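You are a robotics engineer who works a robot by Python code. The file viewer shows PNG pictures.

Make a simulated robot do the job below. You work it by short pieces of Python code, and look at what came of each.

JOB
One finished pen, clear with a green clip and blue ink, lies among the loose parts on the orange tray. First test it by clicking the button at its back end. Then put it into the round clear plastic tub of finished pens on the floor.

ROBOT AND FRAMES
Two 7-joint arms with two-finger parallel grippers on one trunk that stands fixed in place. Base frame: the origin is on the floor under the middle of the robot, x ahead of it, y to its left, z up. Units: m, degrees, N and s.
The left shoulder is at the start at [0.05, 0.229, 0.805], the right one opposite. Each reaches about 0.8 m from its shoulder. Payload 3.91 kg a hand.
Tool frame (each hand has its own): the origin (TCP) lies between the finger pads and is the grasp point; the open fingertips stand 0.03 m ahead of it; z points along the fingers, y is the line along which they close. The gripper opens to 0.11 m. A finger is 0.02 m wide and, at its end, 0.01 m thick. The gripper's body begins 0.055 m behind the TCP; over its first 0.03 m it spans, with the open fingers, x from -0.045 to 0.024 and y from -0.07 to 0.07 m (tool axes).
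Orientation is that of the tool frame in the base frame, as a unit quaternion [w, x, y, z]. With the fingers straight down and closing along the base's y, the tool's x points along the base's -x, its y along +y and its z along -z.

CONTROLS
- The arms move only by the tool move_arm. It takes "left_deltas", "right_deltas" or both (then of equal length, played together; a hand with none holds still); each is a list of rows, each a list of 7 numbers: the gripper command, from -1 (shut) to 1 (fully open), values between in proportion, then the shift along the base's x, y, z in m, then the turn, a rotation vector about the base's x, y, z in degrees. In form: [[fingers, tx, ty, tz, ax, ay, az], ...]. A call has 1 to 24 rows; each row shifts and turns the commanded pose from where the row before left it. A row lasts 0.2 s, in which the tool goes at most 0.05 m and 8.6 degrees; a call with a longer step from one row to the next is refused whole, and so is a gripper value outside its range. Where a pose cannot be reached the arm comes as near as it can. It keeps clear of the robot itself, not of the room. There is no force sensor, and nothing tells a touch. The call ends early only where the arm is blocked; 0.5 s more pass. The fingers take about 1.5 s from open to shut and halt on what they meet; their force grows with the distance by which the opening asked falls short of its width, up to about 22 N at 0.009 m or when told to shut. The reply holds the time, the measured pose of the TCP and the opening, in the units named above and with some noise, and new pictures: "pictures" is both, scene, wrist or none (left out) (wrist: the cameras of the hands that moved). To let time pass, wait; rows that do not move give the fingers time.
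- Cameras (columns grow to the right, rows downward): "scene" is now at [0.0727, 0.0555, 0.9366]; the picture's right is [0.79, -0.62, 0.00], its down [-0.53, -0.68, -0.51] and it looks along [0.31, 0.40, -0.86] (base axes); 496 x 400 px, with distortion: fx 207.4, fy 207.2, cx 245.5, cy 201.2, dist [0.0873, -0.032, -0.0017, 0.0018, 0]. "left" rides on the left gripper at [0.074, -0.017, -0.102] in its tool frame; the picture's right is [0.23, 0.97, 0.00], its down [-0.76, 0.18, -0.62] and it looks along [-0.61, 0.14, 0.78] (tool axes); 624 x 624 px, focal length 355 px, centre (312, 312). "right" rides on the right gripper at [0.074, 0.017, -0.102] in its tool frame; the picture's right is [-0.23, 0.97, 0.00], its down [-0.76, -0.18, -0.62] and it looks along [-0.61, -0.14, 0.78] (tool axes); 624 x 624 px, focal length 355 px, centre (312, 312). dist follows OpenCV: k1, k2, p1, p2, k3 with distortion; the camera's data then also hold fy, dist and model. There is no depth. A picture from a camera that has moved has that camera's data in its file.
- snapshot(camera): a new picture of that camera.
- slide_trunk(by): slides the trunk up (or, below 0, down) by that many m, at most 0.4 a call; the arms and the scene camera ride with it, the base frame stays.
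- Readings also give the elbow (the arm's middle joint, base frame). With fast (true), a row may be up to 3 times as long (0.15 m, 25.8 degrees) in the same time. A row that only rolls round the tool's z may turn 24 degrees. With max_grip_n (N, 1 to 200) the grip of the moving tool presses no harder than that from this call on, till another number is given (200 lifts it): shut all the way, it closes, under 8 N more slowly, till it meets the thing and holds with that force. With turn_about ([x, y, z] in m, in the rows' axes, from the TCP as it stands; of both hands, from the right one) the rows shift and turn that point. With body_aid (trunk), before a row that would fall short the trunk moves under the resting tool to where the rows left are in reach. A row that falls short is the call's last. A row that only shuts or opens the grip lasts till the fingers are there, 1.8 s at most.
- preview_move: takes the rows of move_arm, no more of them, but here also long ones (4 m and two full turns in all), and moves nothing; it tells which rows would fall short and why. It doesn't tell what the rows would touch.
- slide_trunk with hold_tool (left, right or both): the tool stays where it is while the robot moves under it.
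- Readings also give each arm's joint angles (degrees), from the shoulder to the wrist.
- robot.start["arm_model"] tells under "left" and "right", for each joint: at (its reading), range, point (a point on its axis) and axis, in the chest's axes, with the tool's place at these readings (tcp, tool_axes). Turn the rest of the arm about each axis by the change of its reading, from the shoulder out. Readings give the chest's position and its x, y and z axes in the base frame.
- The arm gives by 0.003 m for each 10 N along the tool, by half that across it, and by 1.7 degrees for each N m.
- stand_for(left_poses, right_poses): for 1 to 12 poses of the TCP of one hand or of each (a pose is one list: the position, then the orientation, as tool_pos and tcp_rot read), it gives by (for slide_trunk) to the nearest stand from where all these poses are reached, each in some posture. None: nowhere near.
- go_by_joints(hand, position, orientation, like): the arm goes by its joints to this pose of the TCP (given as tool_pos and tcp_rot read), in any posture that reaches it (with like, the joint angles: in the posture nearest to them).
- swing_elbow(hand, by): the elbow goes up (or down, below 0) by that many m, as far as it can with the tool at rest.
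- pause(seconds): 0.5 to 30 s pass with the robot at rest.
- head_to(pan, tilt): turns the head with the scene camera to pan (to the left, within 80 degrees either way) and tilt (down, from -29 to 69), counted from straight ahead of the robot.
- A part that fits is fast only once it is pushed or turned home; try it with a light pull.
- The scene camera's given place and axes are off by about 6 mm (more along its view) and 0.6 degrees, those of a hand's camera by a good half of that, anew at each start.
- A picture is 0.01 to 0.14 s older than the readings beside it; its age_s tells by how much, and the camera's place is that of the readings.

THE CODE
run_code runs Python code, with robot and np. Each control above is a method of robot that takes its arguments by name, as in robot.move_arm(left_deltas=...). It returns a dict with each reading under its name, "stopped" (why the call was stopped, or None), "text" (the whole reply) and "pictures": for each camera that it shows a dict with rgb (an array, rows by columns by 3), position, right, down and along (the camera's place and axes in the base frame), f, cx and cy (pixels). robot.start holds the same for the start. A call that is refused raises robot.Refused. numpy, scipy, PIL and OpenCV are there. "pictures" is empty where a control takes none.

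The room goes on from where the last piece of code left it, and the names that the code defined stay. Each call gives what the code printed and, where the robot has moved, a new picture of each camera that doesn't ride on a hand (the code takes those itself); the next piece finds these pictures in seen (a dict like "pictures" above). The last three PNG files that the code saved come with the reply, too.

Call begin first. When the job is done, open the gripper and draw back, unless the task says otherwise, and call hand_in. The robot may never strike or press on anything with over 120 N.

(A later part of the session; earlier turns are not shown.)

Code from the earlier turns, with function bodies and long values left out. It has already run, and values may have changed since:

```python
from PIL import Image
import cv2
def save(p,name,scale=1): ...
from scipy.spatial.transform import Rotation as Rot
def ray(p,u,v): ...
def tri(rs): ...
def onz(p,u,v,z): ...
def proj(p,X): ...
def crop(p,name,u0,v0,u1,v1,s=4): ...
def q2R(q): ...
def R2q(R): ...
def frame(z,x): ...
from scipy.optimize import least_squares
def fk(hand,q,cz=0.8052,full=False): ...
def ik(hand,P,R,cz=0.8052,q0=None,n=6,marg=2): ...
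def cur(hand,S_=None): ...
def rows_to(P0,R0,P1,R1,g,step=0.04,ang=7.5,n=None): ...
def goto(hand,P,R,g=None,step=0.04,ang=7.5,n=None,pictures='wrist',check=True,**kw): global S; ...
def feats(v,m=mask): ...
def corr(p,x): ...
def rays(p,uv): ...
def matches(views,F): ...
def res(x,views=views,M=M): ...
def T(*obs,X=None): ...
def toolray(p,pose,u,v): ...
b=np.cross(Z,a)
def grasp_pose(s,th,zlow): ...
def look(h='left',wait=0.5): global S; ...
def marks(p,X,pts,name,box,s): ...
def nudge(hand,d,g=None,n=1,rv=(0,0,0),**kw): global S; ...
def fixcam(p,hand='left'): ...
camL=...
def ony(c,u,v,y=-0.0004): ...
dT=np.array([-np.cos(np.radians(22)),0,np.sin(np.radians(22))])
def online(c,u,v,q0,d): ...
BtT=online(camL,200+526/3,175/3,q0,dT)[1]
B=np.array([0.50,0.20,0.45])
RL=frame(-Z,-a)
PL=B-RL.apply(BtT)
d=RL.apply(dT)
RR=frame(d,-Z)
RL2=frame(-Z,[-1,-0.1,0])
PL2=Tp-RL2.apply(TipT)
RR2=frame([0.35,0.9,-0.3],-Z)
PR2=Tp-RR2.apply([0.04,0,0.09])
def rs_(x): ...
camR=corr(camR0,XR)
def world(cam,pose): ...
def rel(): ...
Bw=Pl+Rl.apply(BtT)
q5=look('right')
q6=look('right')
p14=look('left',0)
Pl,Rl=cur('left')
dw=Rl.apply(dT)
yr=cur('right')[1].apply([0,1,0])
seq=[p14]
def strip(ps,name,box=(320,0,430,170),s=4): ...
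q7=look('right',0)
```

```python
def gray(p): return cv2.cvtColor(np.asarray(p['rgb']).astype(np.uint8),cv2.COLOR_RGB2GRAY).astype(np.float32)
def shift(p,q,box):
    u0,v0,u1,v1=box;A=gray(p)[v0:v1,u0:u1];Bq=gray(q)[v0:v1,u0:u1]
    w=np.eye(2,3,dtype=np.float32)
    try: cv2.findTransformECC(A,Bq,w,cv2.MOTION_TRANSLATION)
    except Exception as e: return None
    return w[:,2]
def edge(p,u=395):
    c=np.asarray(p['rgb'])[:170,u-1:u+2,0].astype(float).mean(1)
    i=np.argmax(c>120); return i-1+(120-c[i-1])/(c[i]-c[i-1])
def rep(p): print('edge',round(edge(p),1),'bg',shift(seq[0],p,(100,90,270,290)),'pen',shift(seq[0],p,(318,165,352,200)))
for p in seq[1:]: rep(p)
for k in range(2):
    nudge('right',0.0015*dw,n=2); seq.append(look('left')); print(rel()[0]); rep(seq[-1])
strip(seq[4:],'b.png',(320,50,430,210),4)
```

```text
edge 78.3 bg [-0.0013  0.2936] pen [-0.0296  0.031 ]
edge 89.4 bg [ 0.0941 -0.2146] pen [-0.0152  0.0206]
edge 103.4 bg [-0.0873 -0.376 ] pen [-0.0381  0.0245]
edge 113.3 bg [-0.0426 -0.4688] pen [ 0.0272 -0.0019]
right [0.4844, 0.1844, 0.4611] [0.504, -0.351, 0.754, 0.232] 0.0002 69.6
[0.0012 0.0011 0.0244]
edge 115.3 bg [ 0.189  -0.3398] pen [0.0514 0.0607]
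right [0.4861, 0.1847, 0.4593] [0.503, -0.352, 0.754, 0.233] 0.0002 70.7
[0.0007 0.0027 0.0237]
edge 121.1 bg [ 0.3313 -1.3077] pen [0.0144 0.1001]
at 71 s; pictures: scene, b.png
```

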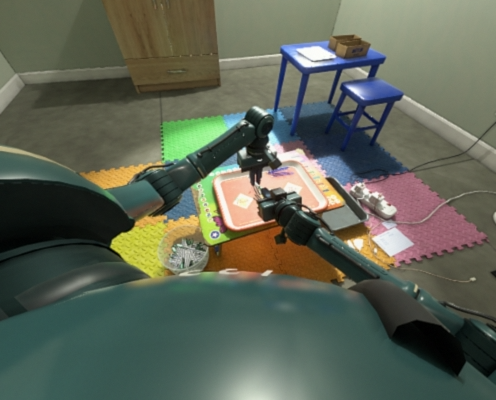

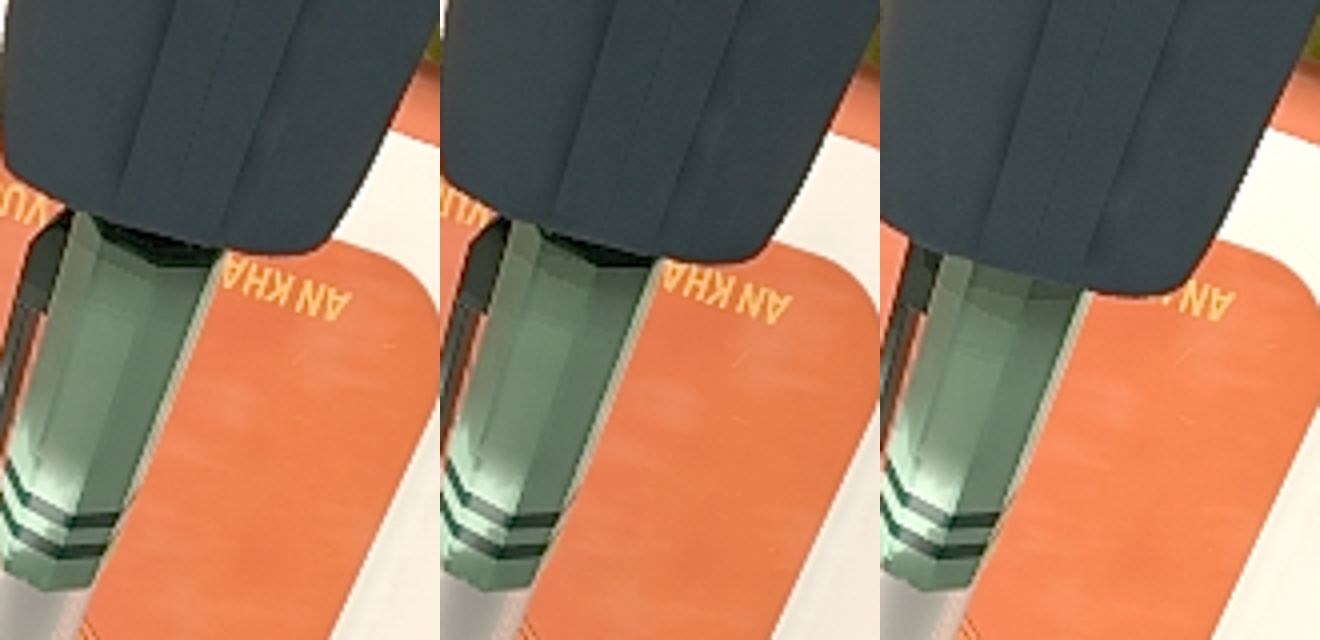

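```python
for k in range(2):
    nudge('right',0.0015*dw,n=2); seq.append(look('left')); print(rel()[0]); rep(seq[-1])
strip(seq[6:],'b.png',(320,50,430,210),4)
```

```text
right [0.4862, 0.1862, 0.4597] [0.504, -0.352, 0.754, 0.233] 0.0002 71.8
[ 0.0014 -0.0002  0.023 ]
edge 121.2 bg [ 0.1142 -2.8986] pen [-0.0769  0.13  ]
right [0.4853, 0.1871, 0.458] [0.504, -0.352, 0.754, 0.233] 0.0002 72.9
[-0.0014 -0.0002  0.0239]
edge 121.3 bg [-0.6271 -4.5153] pen [-0.1241  0.0876]
at 73 s; pictures: scene, b.png
```

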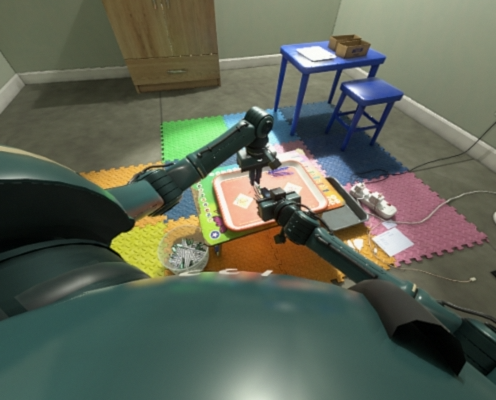

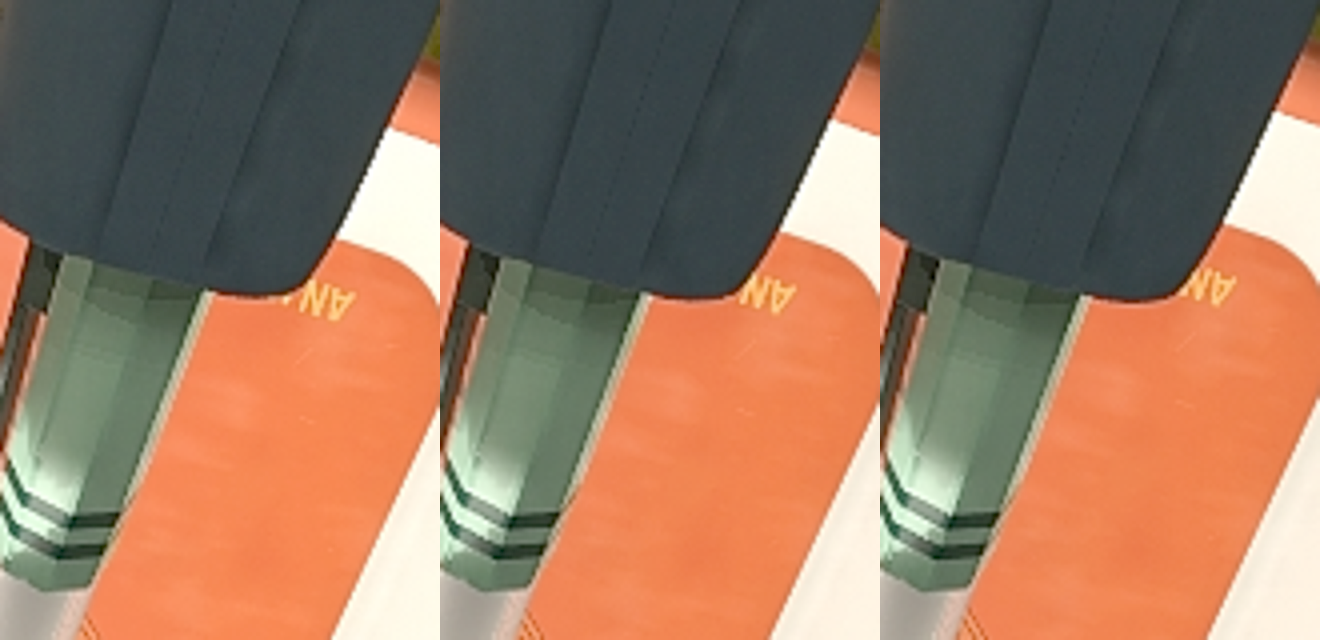

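```python
q8=look('right',0)
nudge('right',-0.012*dw,n=4); seq.append(look('left')); rep(seq[-1])
nudge('right',-0.025*dw,n=3); seq.append(look('left')); rep(seq[-1])
strip([seq[0],seq[-2],seq[-1]],'a.png',(280,20,430,300),3)
q9=look('right',0)
strip([q5,q8,q9],'b.png',(260,120,350,260),6)
```

```text
right [0.4807, 0.1792, 0.4637] [0.504, -0.352, 0.754, 0.233] 0.0002 74.6
edge 89.3 bg [ 0.1638 -0.0312] pen [-0.2057  0.1396]
right [0.4657, 0.1624, 0.4729] [0.504, -0.352, 0.754, 0.233] 0.0002 76.0
edge 59.1 bg [0.0027 0.0321] pen [-0.1911  0.1274]
at 76 s; pictures: scene, a.png, b.png
```

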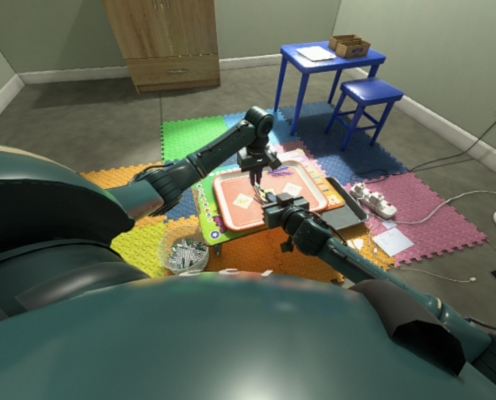

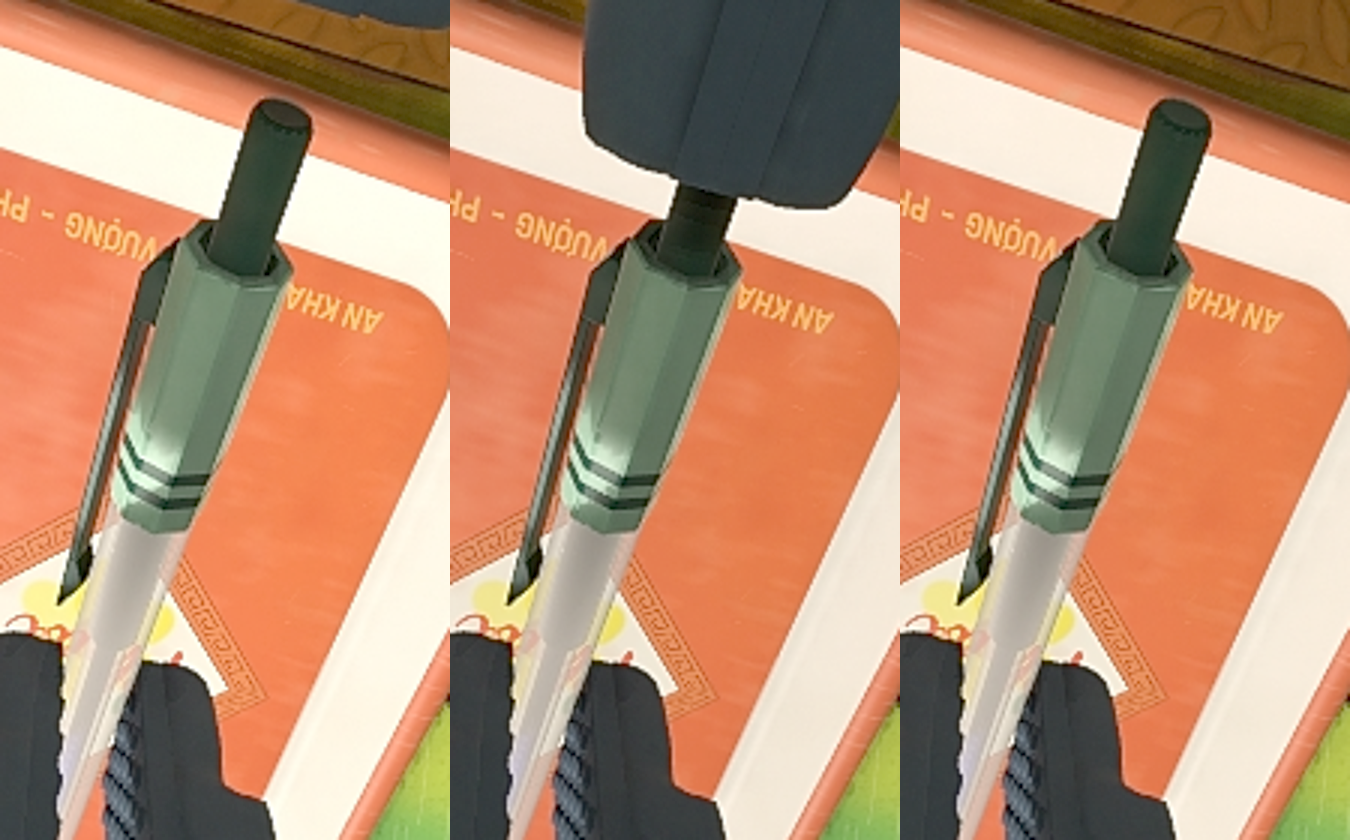

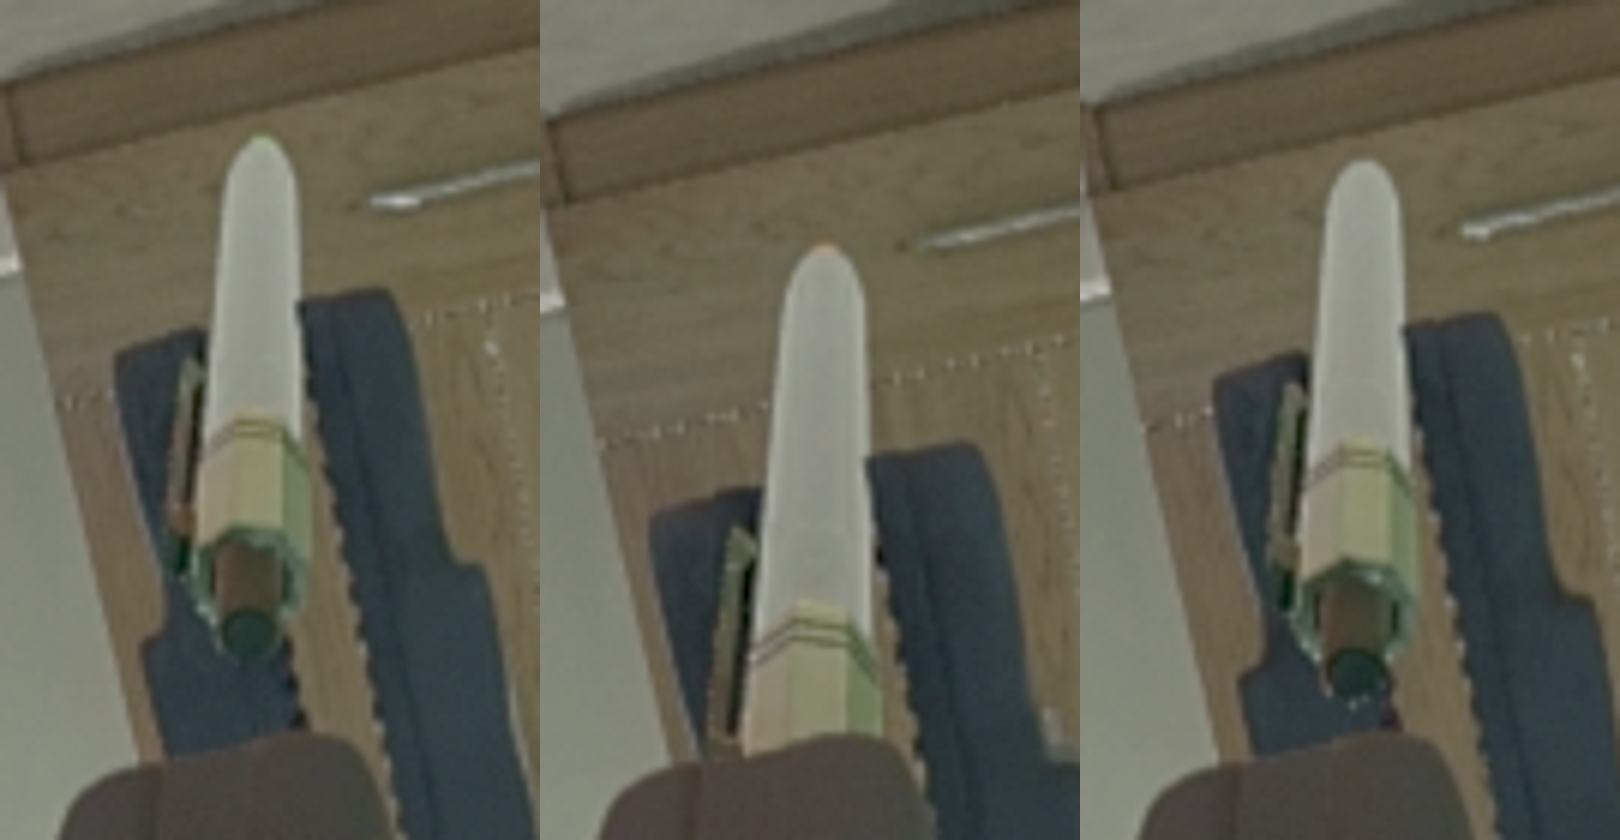

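```python
up=np.array([-np.sin(np.radians(22)),0,-np.cos(np.radians(22))])
for nm,(u,v) in dict(start=(383.6,20.4),s1=(320+(652-440)/4,287/4),s2=(320+(1080-880)/4,332/4),s3=(320+(1492-1320)/4,390/4),stop=(320+(1035-880)/4,50+281/4)).items():
    o,e=ray(camL,u,v)
    out=[]
    for h in (0.009,0.010,0.011):
        t=(h-(o-BtT)@up)/(e@up);X=o+t*e;out.append(round(((X-BtT)@dT)*1000,1))
    print(nm,out)
r=goto('right',np.array([0.44,0.07,0.51]),RR,step=0.03,ang=6)
r=goto('right',np.array([0.50,0.03,0.54]),RR,step=0.03,ang=6)
r=goto('left',PL2,RL2,step=0.03,ang=6)
r=goto('right',PR2-RR2.apply([0,0,0.05]),RR2,step=0.03,ang=6)
q10=look('right'); crop(q10,'a.png',270,70,620,190,4)
```

```text
start [np.float64(-10.2), np.float64(-10.5), np.float64(-10.9)]
s1 [np.float64(-1.4), np.float64(-1.8), np.float64(-2.3)]
s2 [np.float64(0.9), np.float64(0.4), np.float64(-0.1)]
s3 [np.float64(4.1), np.float64(3.6), np.float64(3.0)]
stop [np.float64(9.3), np.float64(8.7), np.float64(8.1)]
right at [0.4404 0.0678 0.5107] err [ 0.0004 -0.0022  0.0007] ang 0.09 open 0.0002 q [45.0, 28.1, -79.7, 111.2, 1.2, -36.9, 53.1] t 77.8
right at [0.4992 0.0324 0.537 ] err [-0.0008  0.0024 -0.003 ] ang 0.18 open 0.0002 q [55.4, 32.8, -80.8, 106.1, 15.0, -28.9, 49.3] t 78.8
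left at [0.553  0.2438 0.4776] err [0.0004 0.0001 0.0019] ang 0.37 open 0.0084 q [51.0, 26.7, -40.5, 72.3, 47.2, -102.8, 31.0] t 80.8
right at [0.5779 0.1354 0.499 ] err [ 0.0021 -0.0011 -0.0007] ang 0.24 open 0.0002 q [73.6, 6.9, -108.7, 59.6, 30.4, 14.4, 50.7] t 82.4
at 83 s; pictures: scene, a.png
```

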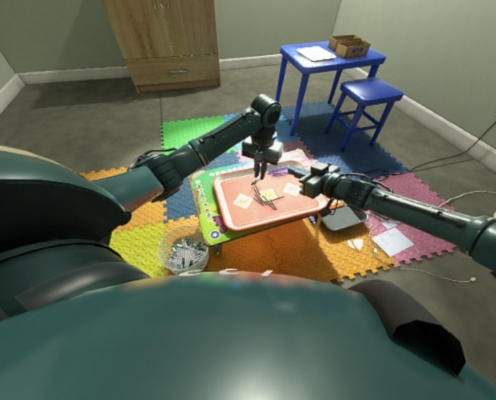

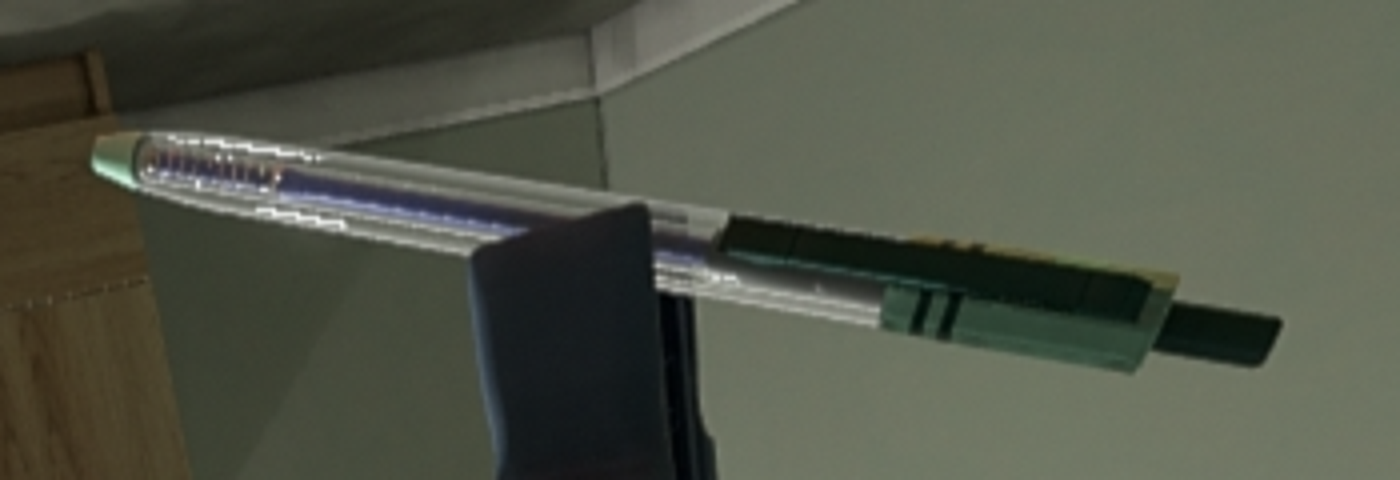

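```python
r=goto('right',np.array([0.50,0.03,0.54]),RR,step=0.03,ang=6)
r=goto('left',PL,RL,step=0.03,ang=6)
r=goto('right',B-0.11*d,RR,step=0.03,ang=6)
S=robot.pause(seconds=0.5)
Pl,Rl=cur('left');Bw=Pl+Rl.apply(BtT);dw=Rl.apply(dT);xr=RR.apply([1,0,0]);yr=RR.apply([0,1,0])
r=goto('right',Bw-0.065*dw+0.005*xr,RR,step=0.015)
q11=look('right');print(rel(),proj(camR,rel()[0]))
crop(q11,'a.png',240,120,380,290,6)
r=goto('right',Bw-0.038*dw+0.005*xr,RR,step=0.008)
s2=[look('left')];print(rel()); strip(s2,'c.png',(290,0,470,180),5)
```

```text
right at [0.4987 0.0288 0.5424] err [-0.0013 -0.0012  0.0024] ang 0.47 open 0.0002 q [56.5, 33.9, -81.2, 107.2, 16.4, -29.0, 48.6] t 84.4
left at [0.5432 0.2531 0.4487] err [-0.0006  0.0003 -0.0019] ang 0.29 open 0.0084 q [44.6, 25.0, -33.5, 73.7, 40.6, -102.5, 71.6] t 86.5
right at [0.4357 0.1228 0.4919] err [0.0013 0.0009 0.0007] ang 0.33 open 0.0002 q [42.1, 17.8, -79.6, 103.3, -2.7, -38.7, 52.5] t 87.9
right at [0.4574 0.152  0.4656] err [-0.002  -0.0007 -0.0022] ang 0.25 open 0.0002 q [41.7, 11.2, -79.5, 91.8, -4.4, -33.7, 52.1] t 89.7
(array([-0.0082, -0.0018,  0.0646]), array([-0.0046, -0.0036,  1.    ])) [303.3549 243.2214]
right at [0.4752 0.1724 0.4593] err [-0.0004  0.0006  0.0015] ang 0.25 open 0.0002 q [42.9, 6.6, -79.1, 84.0, -3.5, -30.4, 51.9] t 91.3
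(array([-0.0036, -0.0009,  0.0376]), array([-0.0012, -0.0051,  1.    ]))
at 92 s; pictures: scene, a.png, c.png
```

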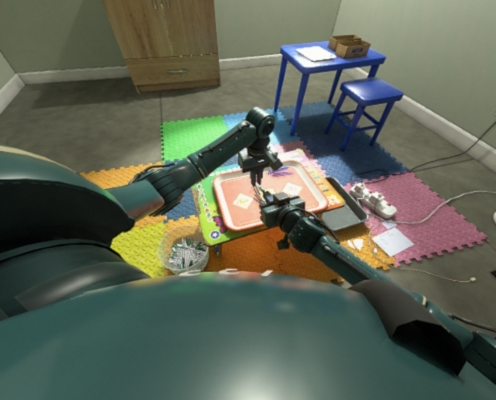

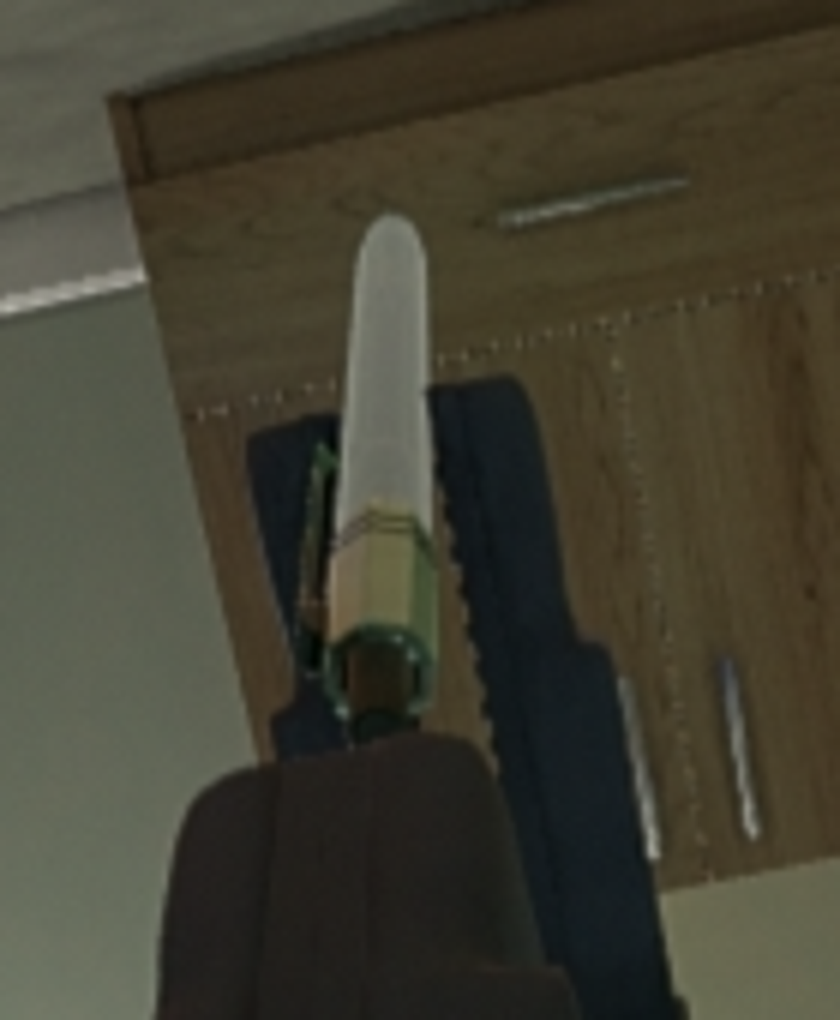

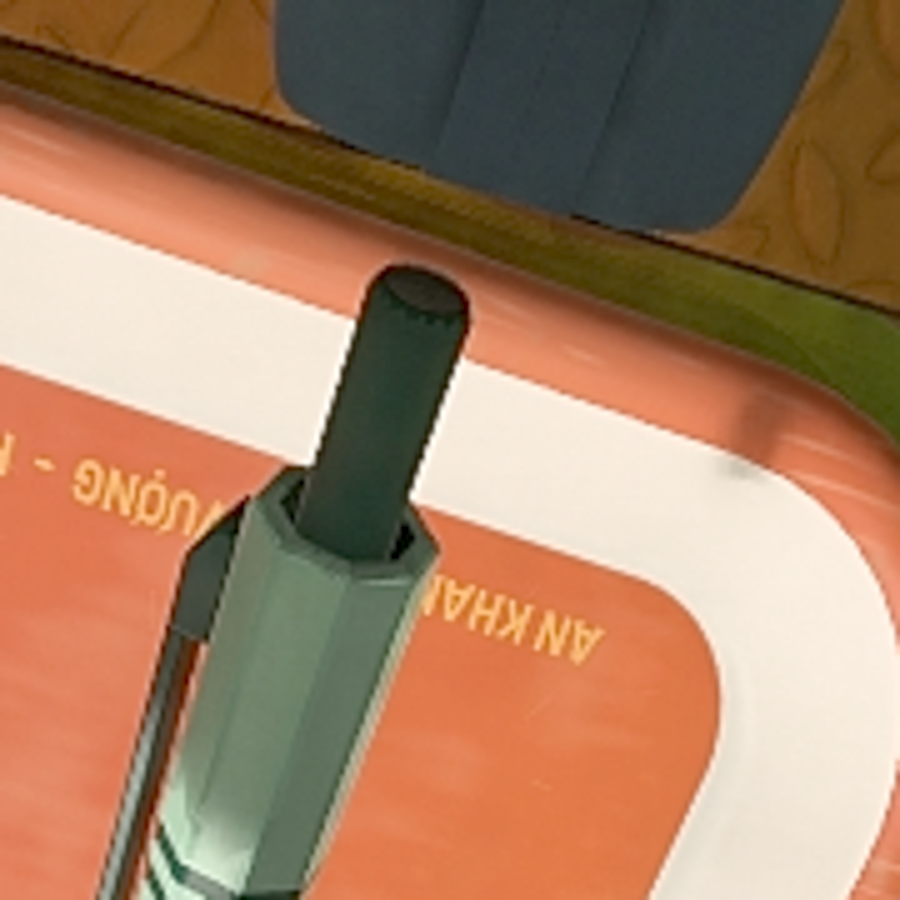

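```python
q12=look('right',0); strip([q5,q6,q11,q12],'a.png',(270,150,340,270),6)
def solve_rel(uvL,uvR,poseL,poseR):
    Rrel=poseR[1].inv()*poseL[1]   # left tool -> right tool
    band=BtT+0.0104*dT-0.0052*up
    def f(t):  # t: button in right tool
        XR_=t+Rrel.apply(band-BtT)
        XL_=BtT+Rrel.inv().apply(np.array([-0.01,0,0.028])-t)
        return np.r_[proj(camR,XR_)-uvR,proj(camL,XL_)-uvL]
    o=least_squares(f,[0,0,0.04],x_scale=0.001);return o.x,o.fun
print(solve_rel(np.array([383.6,20.4]),np.array([240+402/6,120+636/6]),p14['pose'],q6['pose']))
```

```text
(array([0.0019, 0.0024, 0.0394]), array([-3.1973,  0.2295, -1.2645, -0.4504]))
at 92 s; pictures: a.png
```

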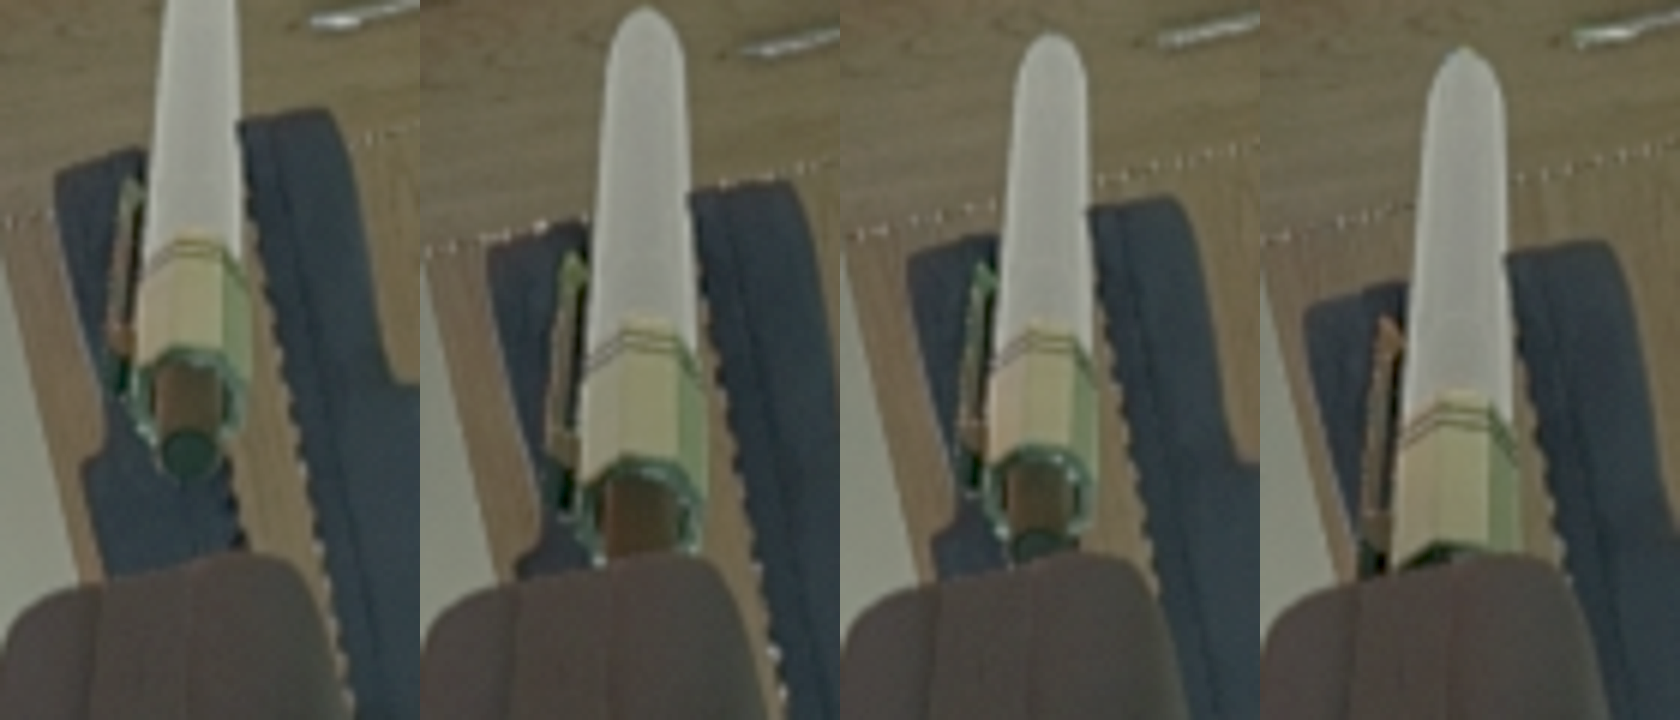

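```python
t,f=solve_rel(np.array([290+505/5,190/5]),np.array([270+(1455-1260)/6,150+540/6]),s2[0]['pose'],q12['pose']);print(t,f)
dx=float(np.clip(t[0]+0.0052,-0.002,0.002))
def rep2(p): print('edge',round(edge(p,400),1),'bg',shift(s2[0],p,(100,90,270,290)),'pen',shift(s2[0],p,(318,165,352,200)))
nudge('right',0.006*dw+dx*xr,n=3); s2.append(look('left')); print(rel()[0]); rep2(s2[-1])
for k in range(3):
    nudge('right',0.003*dw,n=2); s2.append(look('left')); print(rel()[0]); rep2(s2[-1])
strip(s2[1:],'a.png',(335,25,425,145),5)
```

```text
[-0.0021 -0.0006  0.0355] [-3.6578  0.2013 -1.5629 -0.6076]
right [0.4788, 0.177, 0.4543] [0.506, -0.349, 0.752, 0.238] 0.0002 92.8
[-0.0059 -0.001   0.0302]
edge 68.2 bg [-0.0337 -0.0582] pen [-0.0288 -0.0135]
right [0.4795, 0.1786, 0.4528] [0.507, -0.349, 0.752, 0.237] 0.0002 94.0
[-0.007  -0.0017  0.0283]
edge 81.3 bg [-0.2253 -0.1811] pen [-0.0052 -0.046 ]
right [0.4826, 0.1811, 0.4516] [0.506, -0.349, 0.752, 0.237] 0.0002 95.2
[-0.0066 -0.0009  0.0244]
edge 97.0 bg [-0.1126 -0.4205] pen [ 0.0577 -0.0352]
right [0.4828, 0.1834, 0.4513] [0.506, -0.349, 0.752, 0.237] 0.0002 96.5
[-0.0072 -0.0019  0.0248]
edge 106.5 bg [-0.16   -1.7294] pen [0.0917 0.0591]
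at 97 s; pictures: scene, a.png
```

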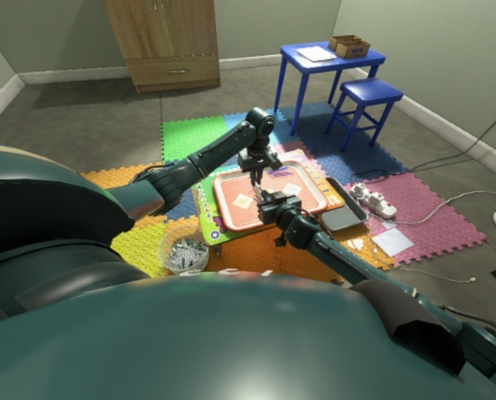

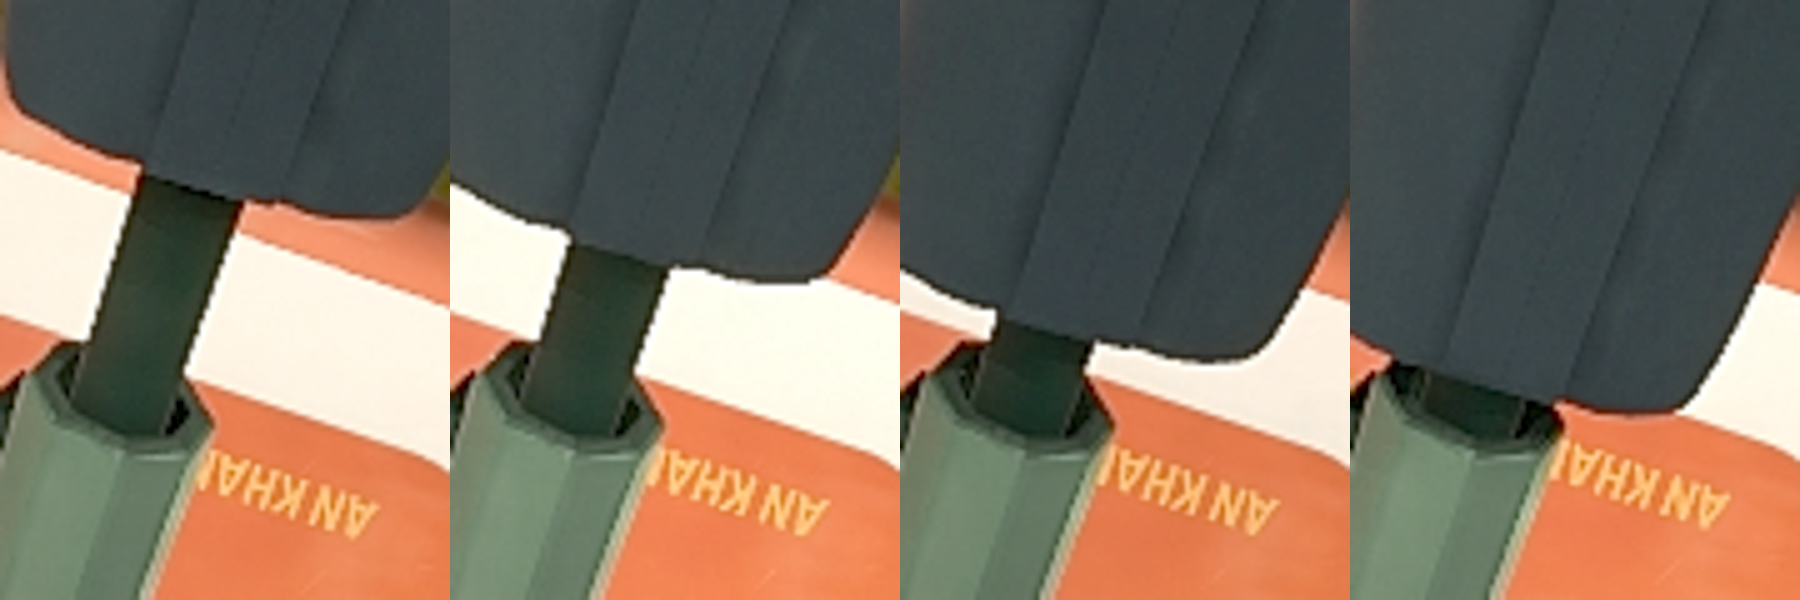

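```python
for k in range(2):
    nudge('right',0.002*dw,n=2); s2.append(look('left')); print(rel()[0]); rep2(s2[-1])
strip(s2[-3:],'a.png',(335,25,425,145),5)
```

```text
right [0.4845, 0.1836, 0.4505] [0.506, -0.349, 0.752, 0.237] 0.0002 97.6
[-0.0068 -0.0012  0.024 ]
edge 107.1 bg [-0.5959 -3.4336] pen [0.0838 0.0559]
right [0.4849, 0.1845, 0.4504] [0.507, -0.349, 0.752, 0.238] 0.0002 99.0
[-0.0052 -0.0004  0.0229]
edge 107.4 bg [-0.9514 -5.6001] pen [0.0987 0.0691]
at 99 s; pictures: scene, a.png
```

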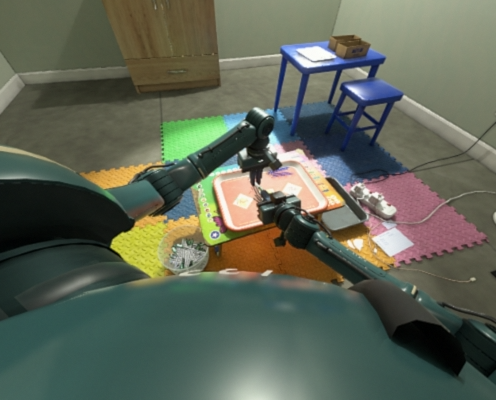

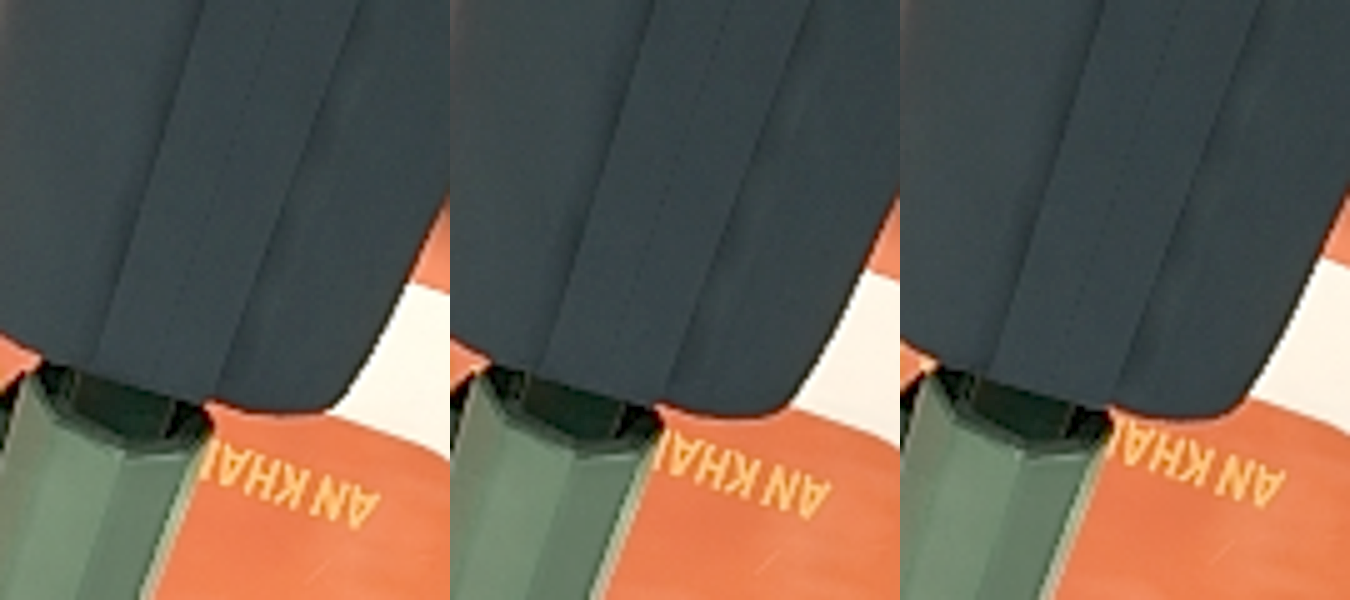

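```python
nudge('right',-0.02*dw,n=4)
nudge('right',-0.06*dw,n=3)
s2.append(look('left')); rep2(s2[-1]); strip([s2[0],s2[-1]],'a.png',(280,20,430,300),3)
r=goto('right',np.array([0.50,-0.10,0.58]),RR,step=0.03,ang=6)
r=goto('left',np.array([0.40,0.47,0.45]),RL,step=0.03,ang=6)
t1=look('left'); save(t1,'l.png',1.5)
```

```text
right [0.4751, 0.1716, 0.4548] [0.507, -0.348, 0.752, 0.236] 0.0002 100.5
right [0.4371, 0.1285, 0.4795] [0.507, -0.348, 0.752, 0.237] 0.0002 101.7
edge 60.2 bg [-0.1134 -0.5525] pen [-0.007   0.0782]
right at [ 0.5028 -0.101   0.5812] err [ 0.0028 -0.001   0.0012] ang 0.28 open 0.0002 q [71.6, 57.0, -93.0, 114.7, 30.0, -13.4, 46.0] t 104.6
left at [0.4005 0.4691 0.4475] err [ 0.0005 -0.0009 -0.0025] ang 0.31 open 0.0084 q [11.5, 59.0, -9.8, 93.1, 60.0, -94.6, 57.5] t 106.8
at 107 s; pictures: scene, a.png, l.png
```

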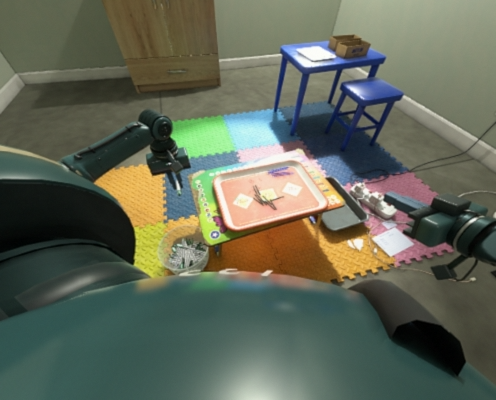

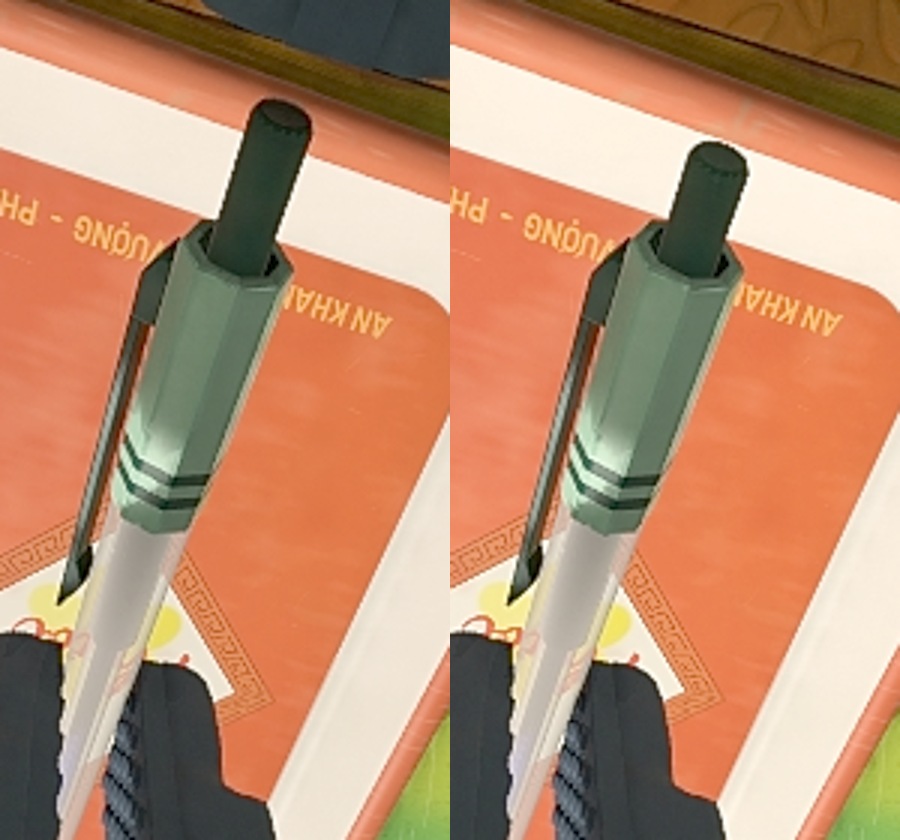

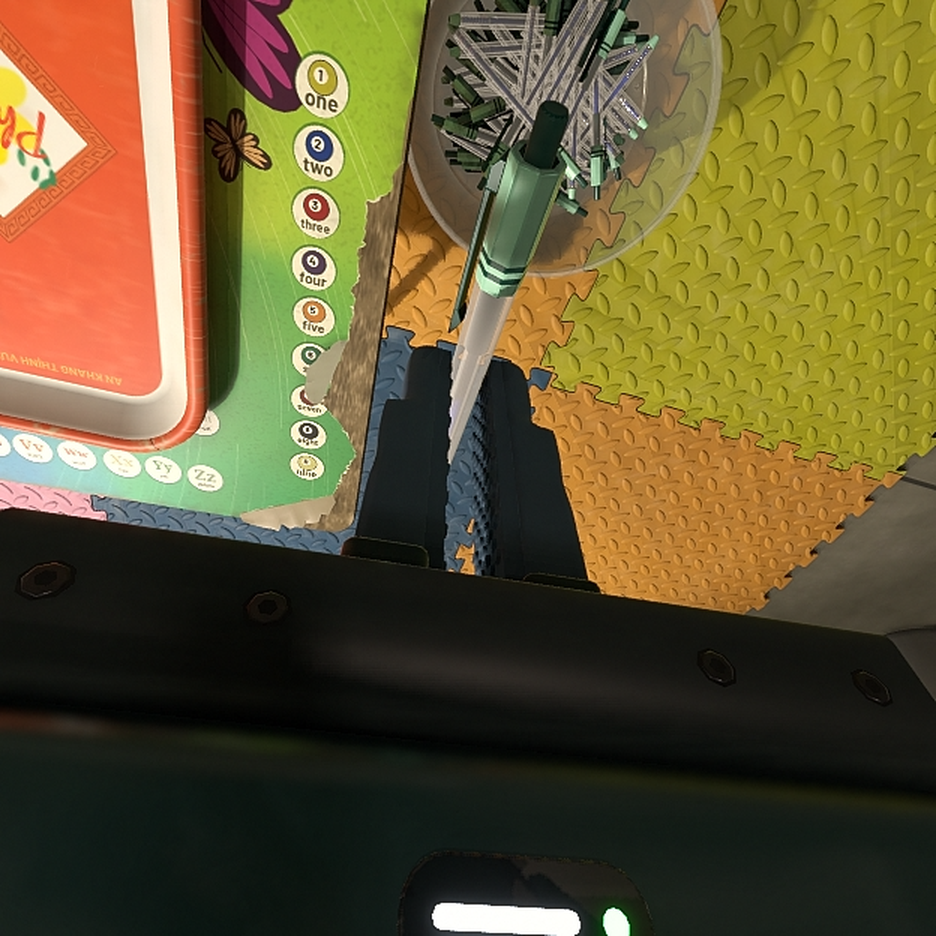

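```python
r=goto('left',PL2,RL2,step=0.03,ang=6)
r=goto('right',PR2-RR2.apply([0,0,0.05]),RR2,step=0.03,ang=6)
q13=look('right')
def cc(p,box,s): 
    im=Image.fromarray(np.asarray(p['rgb']).astype(np.uint8)).crop(box);return np.array(im.resize((im.width*s,im.height*s),Image.BICUBIC))
Image.fromarray(np.vstack([cc(q10,(270,80,620,180),4),cc(q13,(270,80,620,180),4)])).save('a.png')
```

```text
left at [0.5538 0.2432 0.4806] err [ 0.0012 -0.0005  0.0049] ang 0.12 open 0.0084 q [51.1, 26.3, -39.6, 72.4, 46.9, -103.5, 30.7] t 109.9
right at [0.5735 0.1388 0.5003] err [-0.0023  0.0023  0.0006] ang 0.36 open 0.0002 q [74.0, 6.9, -108.9, 60.9, 33.3, 13.3, 48.0] t 112.1
at 113 s; pictures: scene, a.png
```

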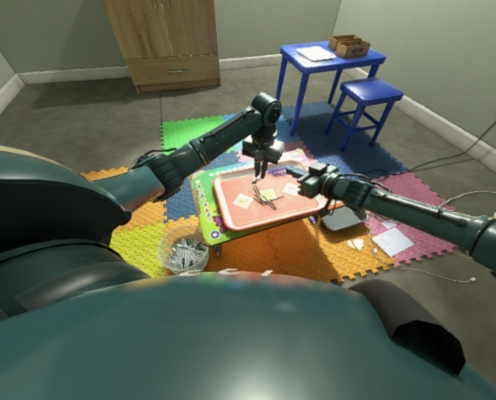

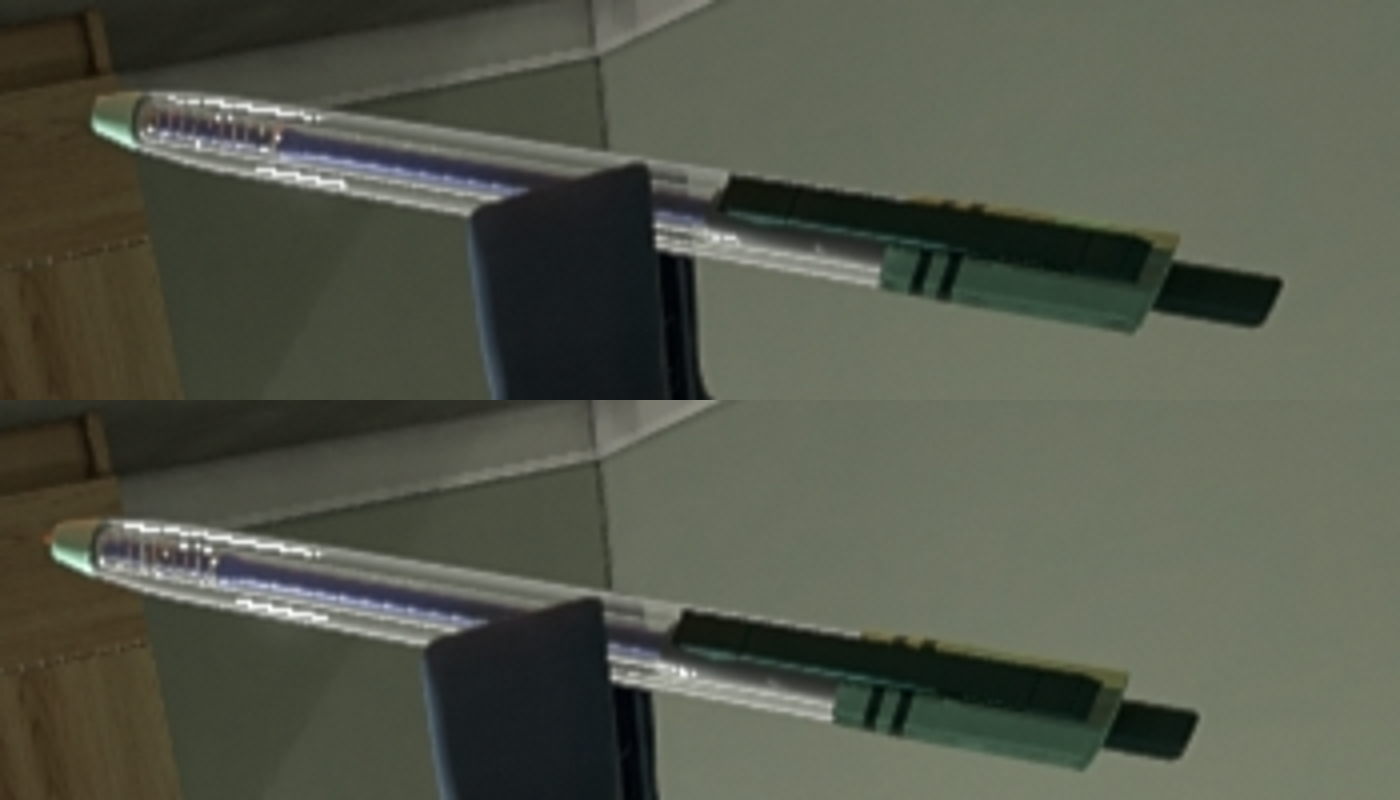

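```python
r=goto('right',np.array([0.50,-0.10,0.58]),RR,step=0.03,ang=6)
r=goto('left',np.array([0.42,0.50,0.42]),RL,step=0.03,ang=6)
RL3=Rot.from_rotvec(b*np.radians(15))*RL
print(RL3.apply([0,0,1]))
r=goto('left',np.array([0.36,0.53,0.36]),RL3,step=0.03,ang=6)
t2=look('left'); save(t2,'a.png',1.5)
r=goto('left',np.array([0.26,0.58,0.36]),RL3,step=0.03,ang=6)
t3=look('left'); save(t3,'b.png',1.5)
```

```text
right at [ 0.5018 -0.1001  0.5784] err [ 0.0018 -0.0001 -0.0016] ang 0.37 open 0.0002 q [72.4, 56.9, -94.4, 114.7, 27.0, -12.8, 49.0] t 114.8
left at [0.418  0.5024 0.4199] err [-0.002   0.0024 -0.0001] ang 0.24 open 0.0084 q [16.5, 56.7, -13.7, 81.0, 58.0, -90.1, 49.7] t 117.2
[-0.1664 -0.1982 -0.9659]
left at [0.3603 0.5316 0.3592] err [ 0.0003  0.0016 -0.0008] ang 0.3 open 0.0084 q [13.8, 55.2, -12.8, 64.4, 66.7, -91.4, 35.0] t 118.3
left at [0.2635 0.578  0.3588] err [ 0.0035 -0.002  -0.0012] ang 0.22 open 0.0084 q [-16.0, 65.6, 2.5, 72.5, 78.9, -82.5, 29.9] t 119.9
at 120 s; pictures: scene, a.png, b.png
```

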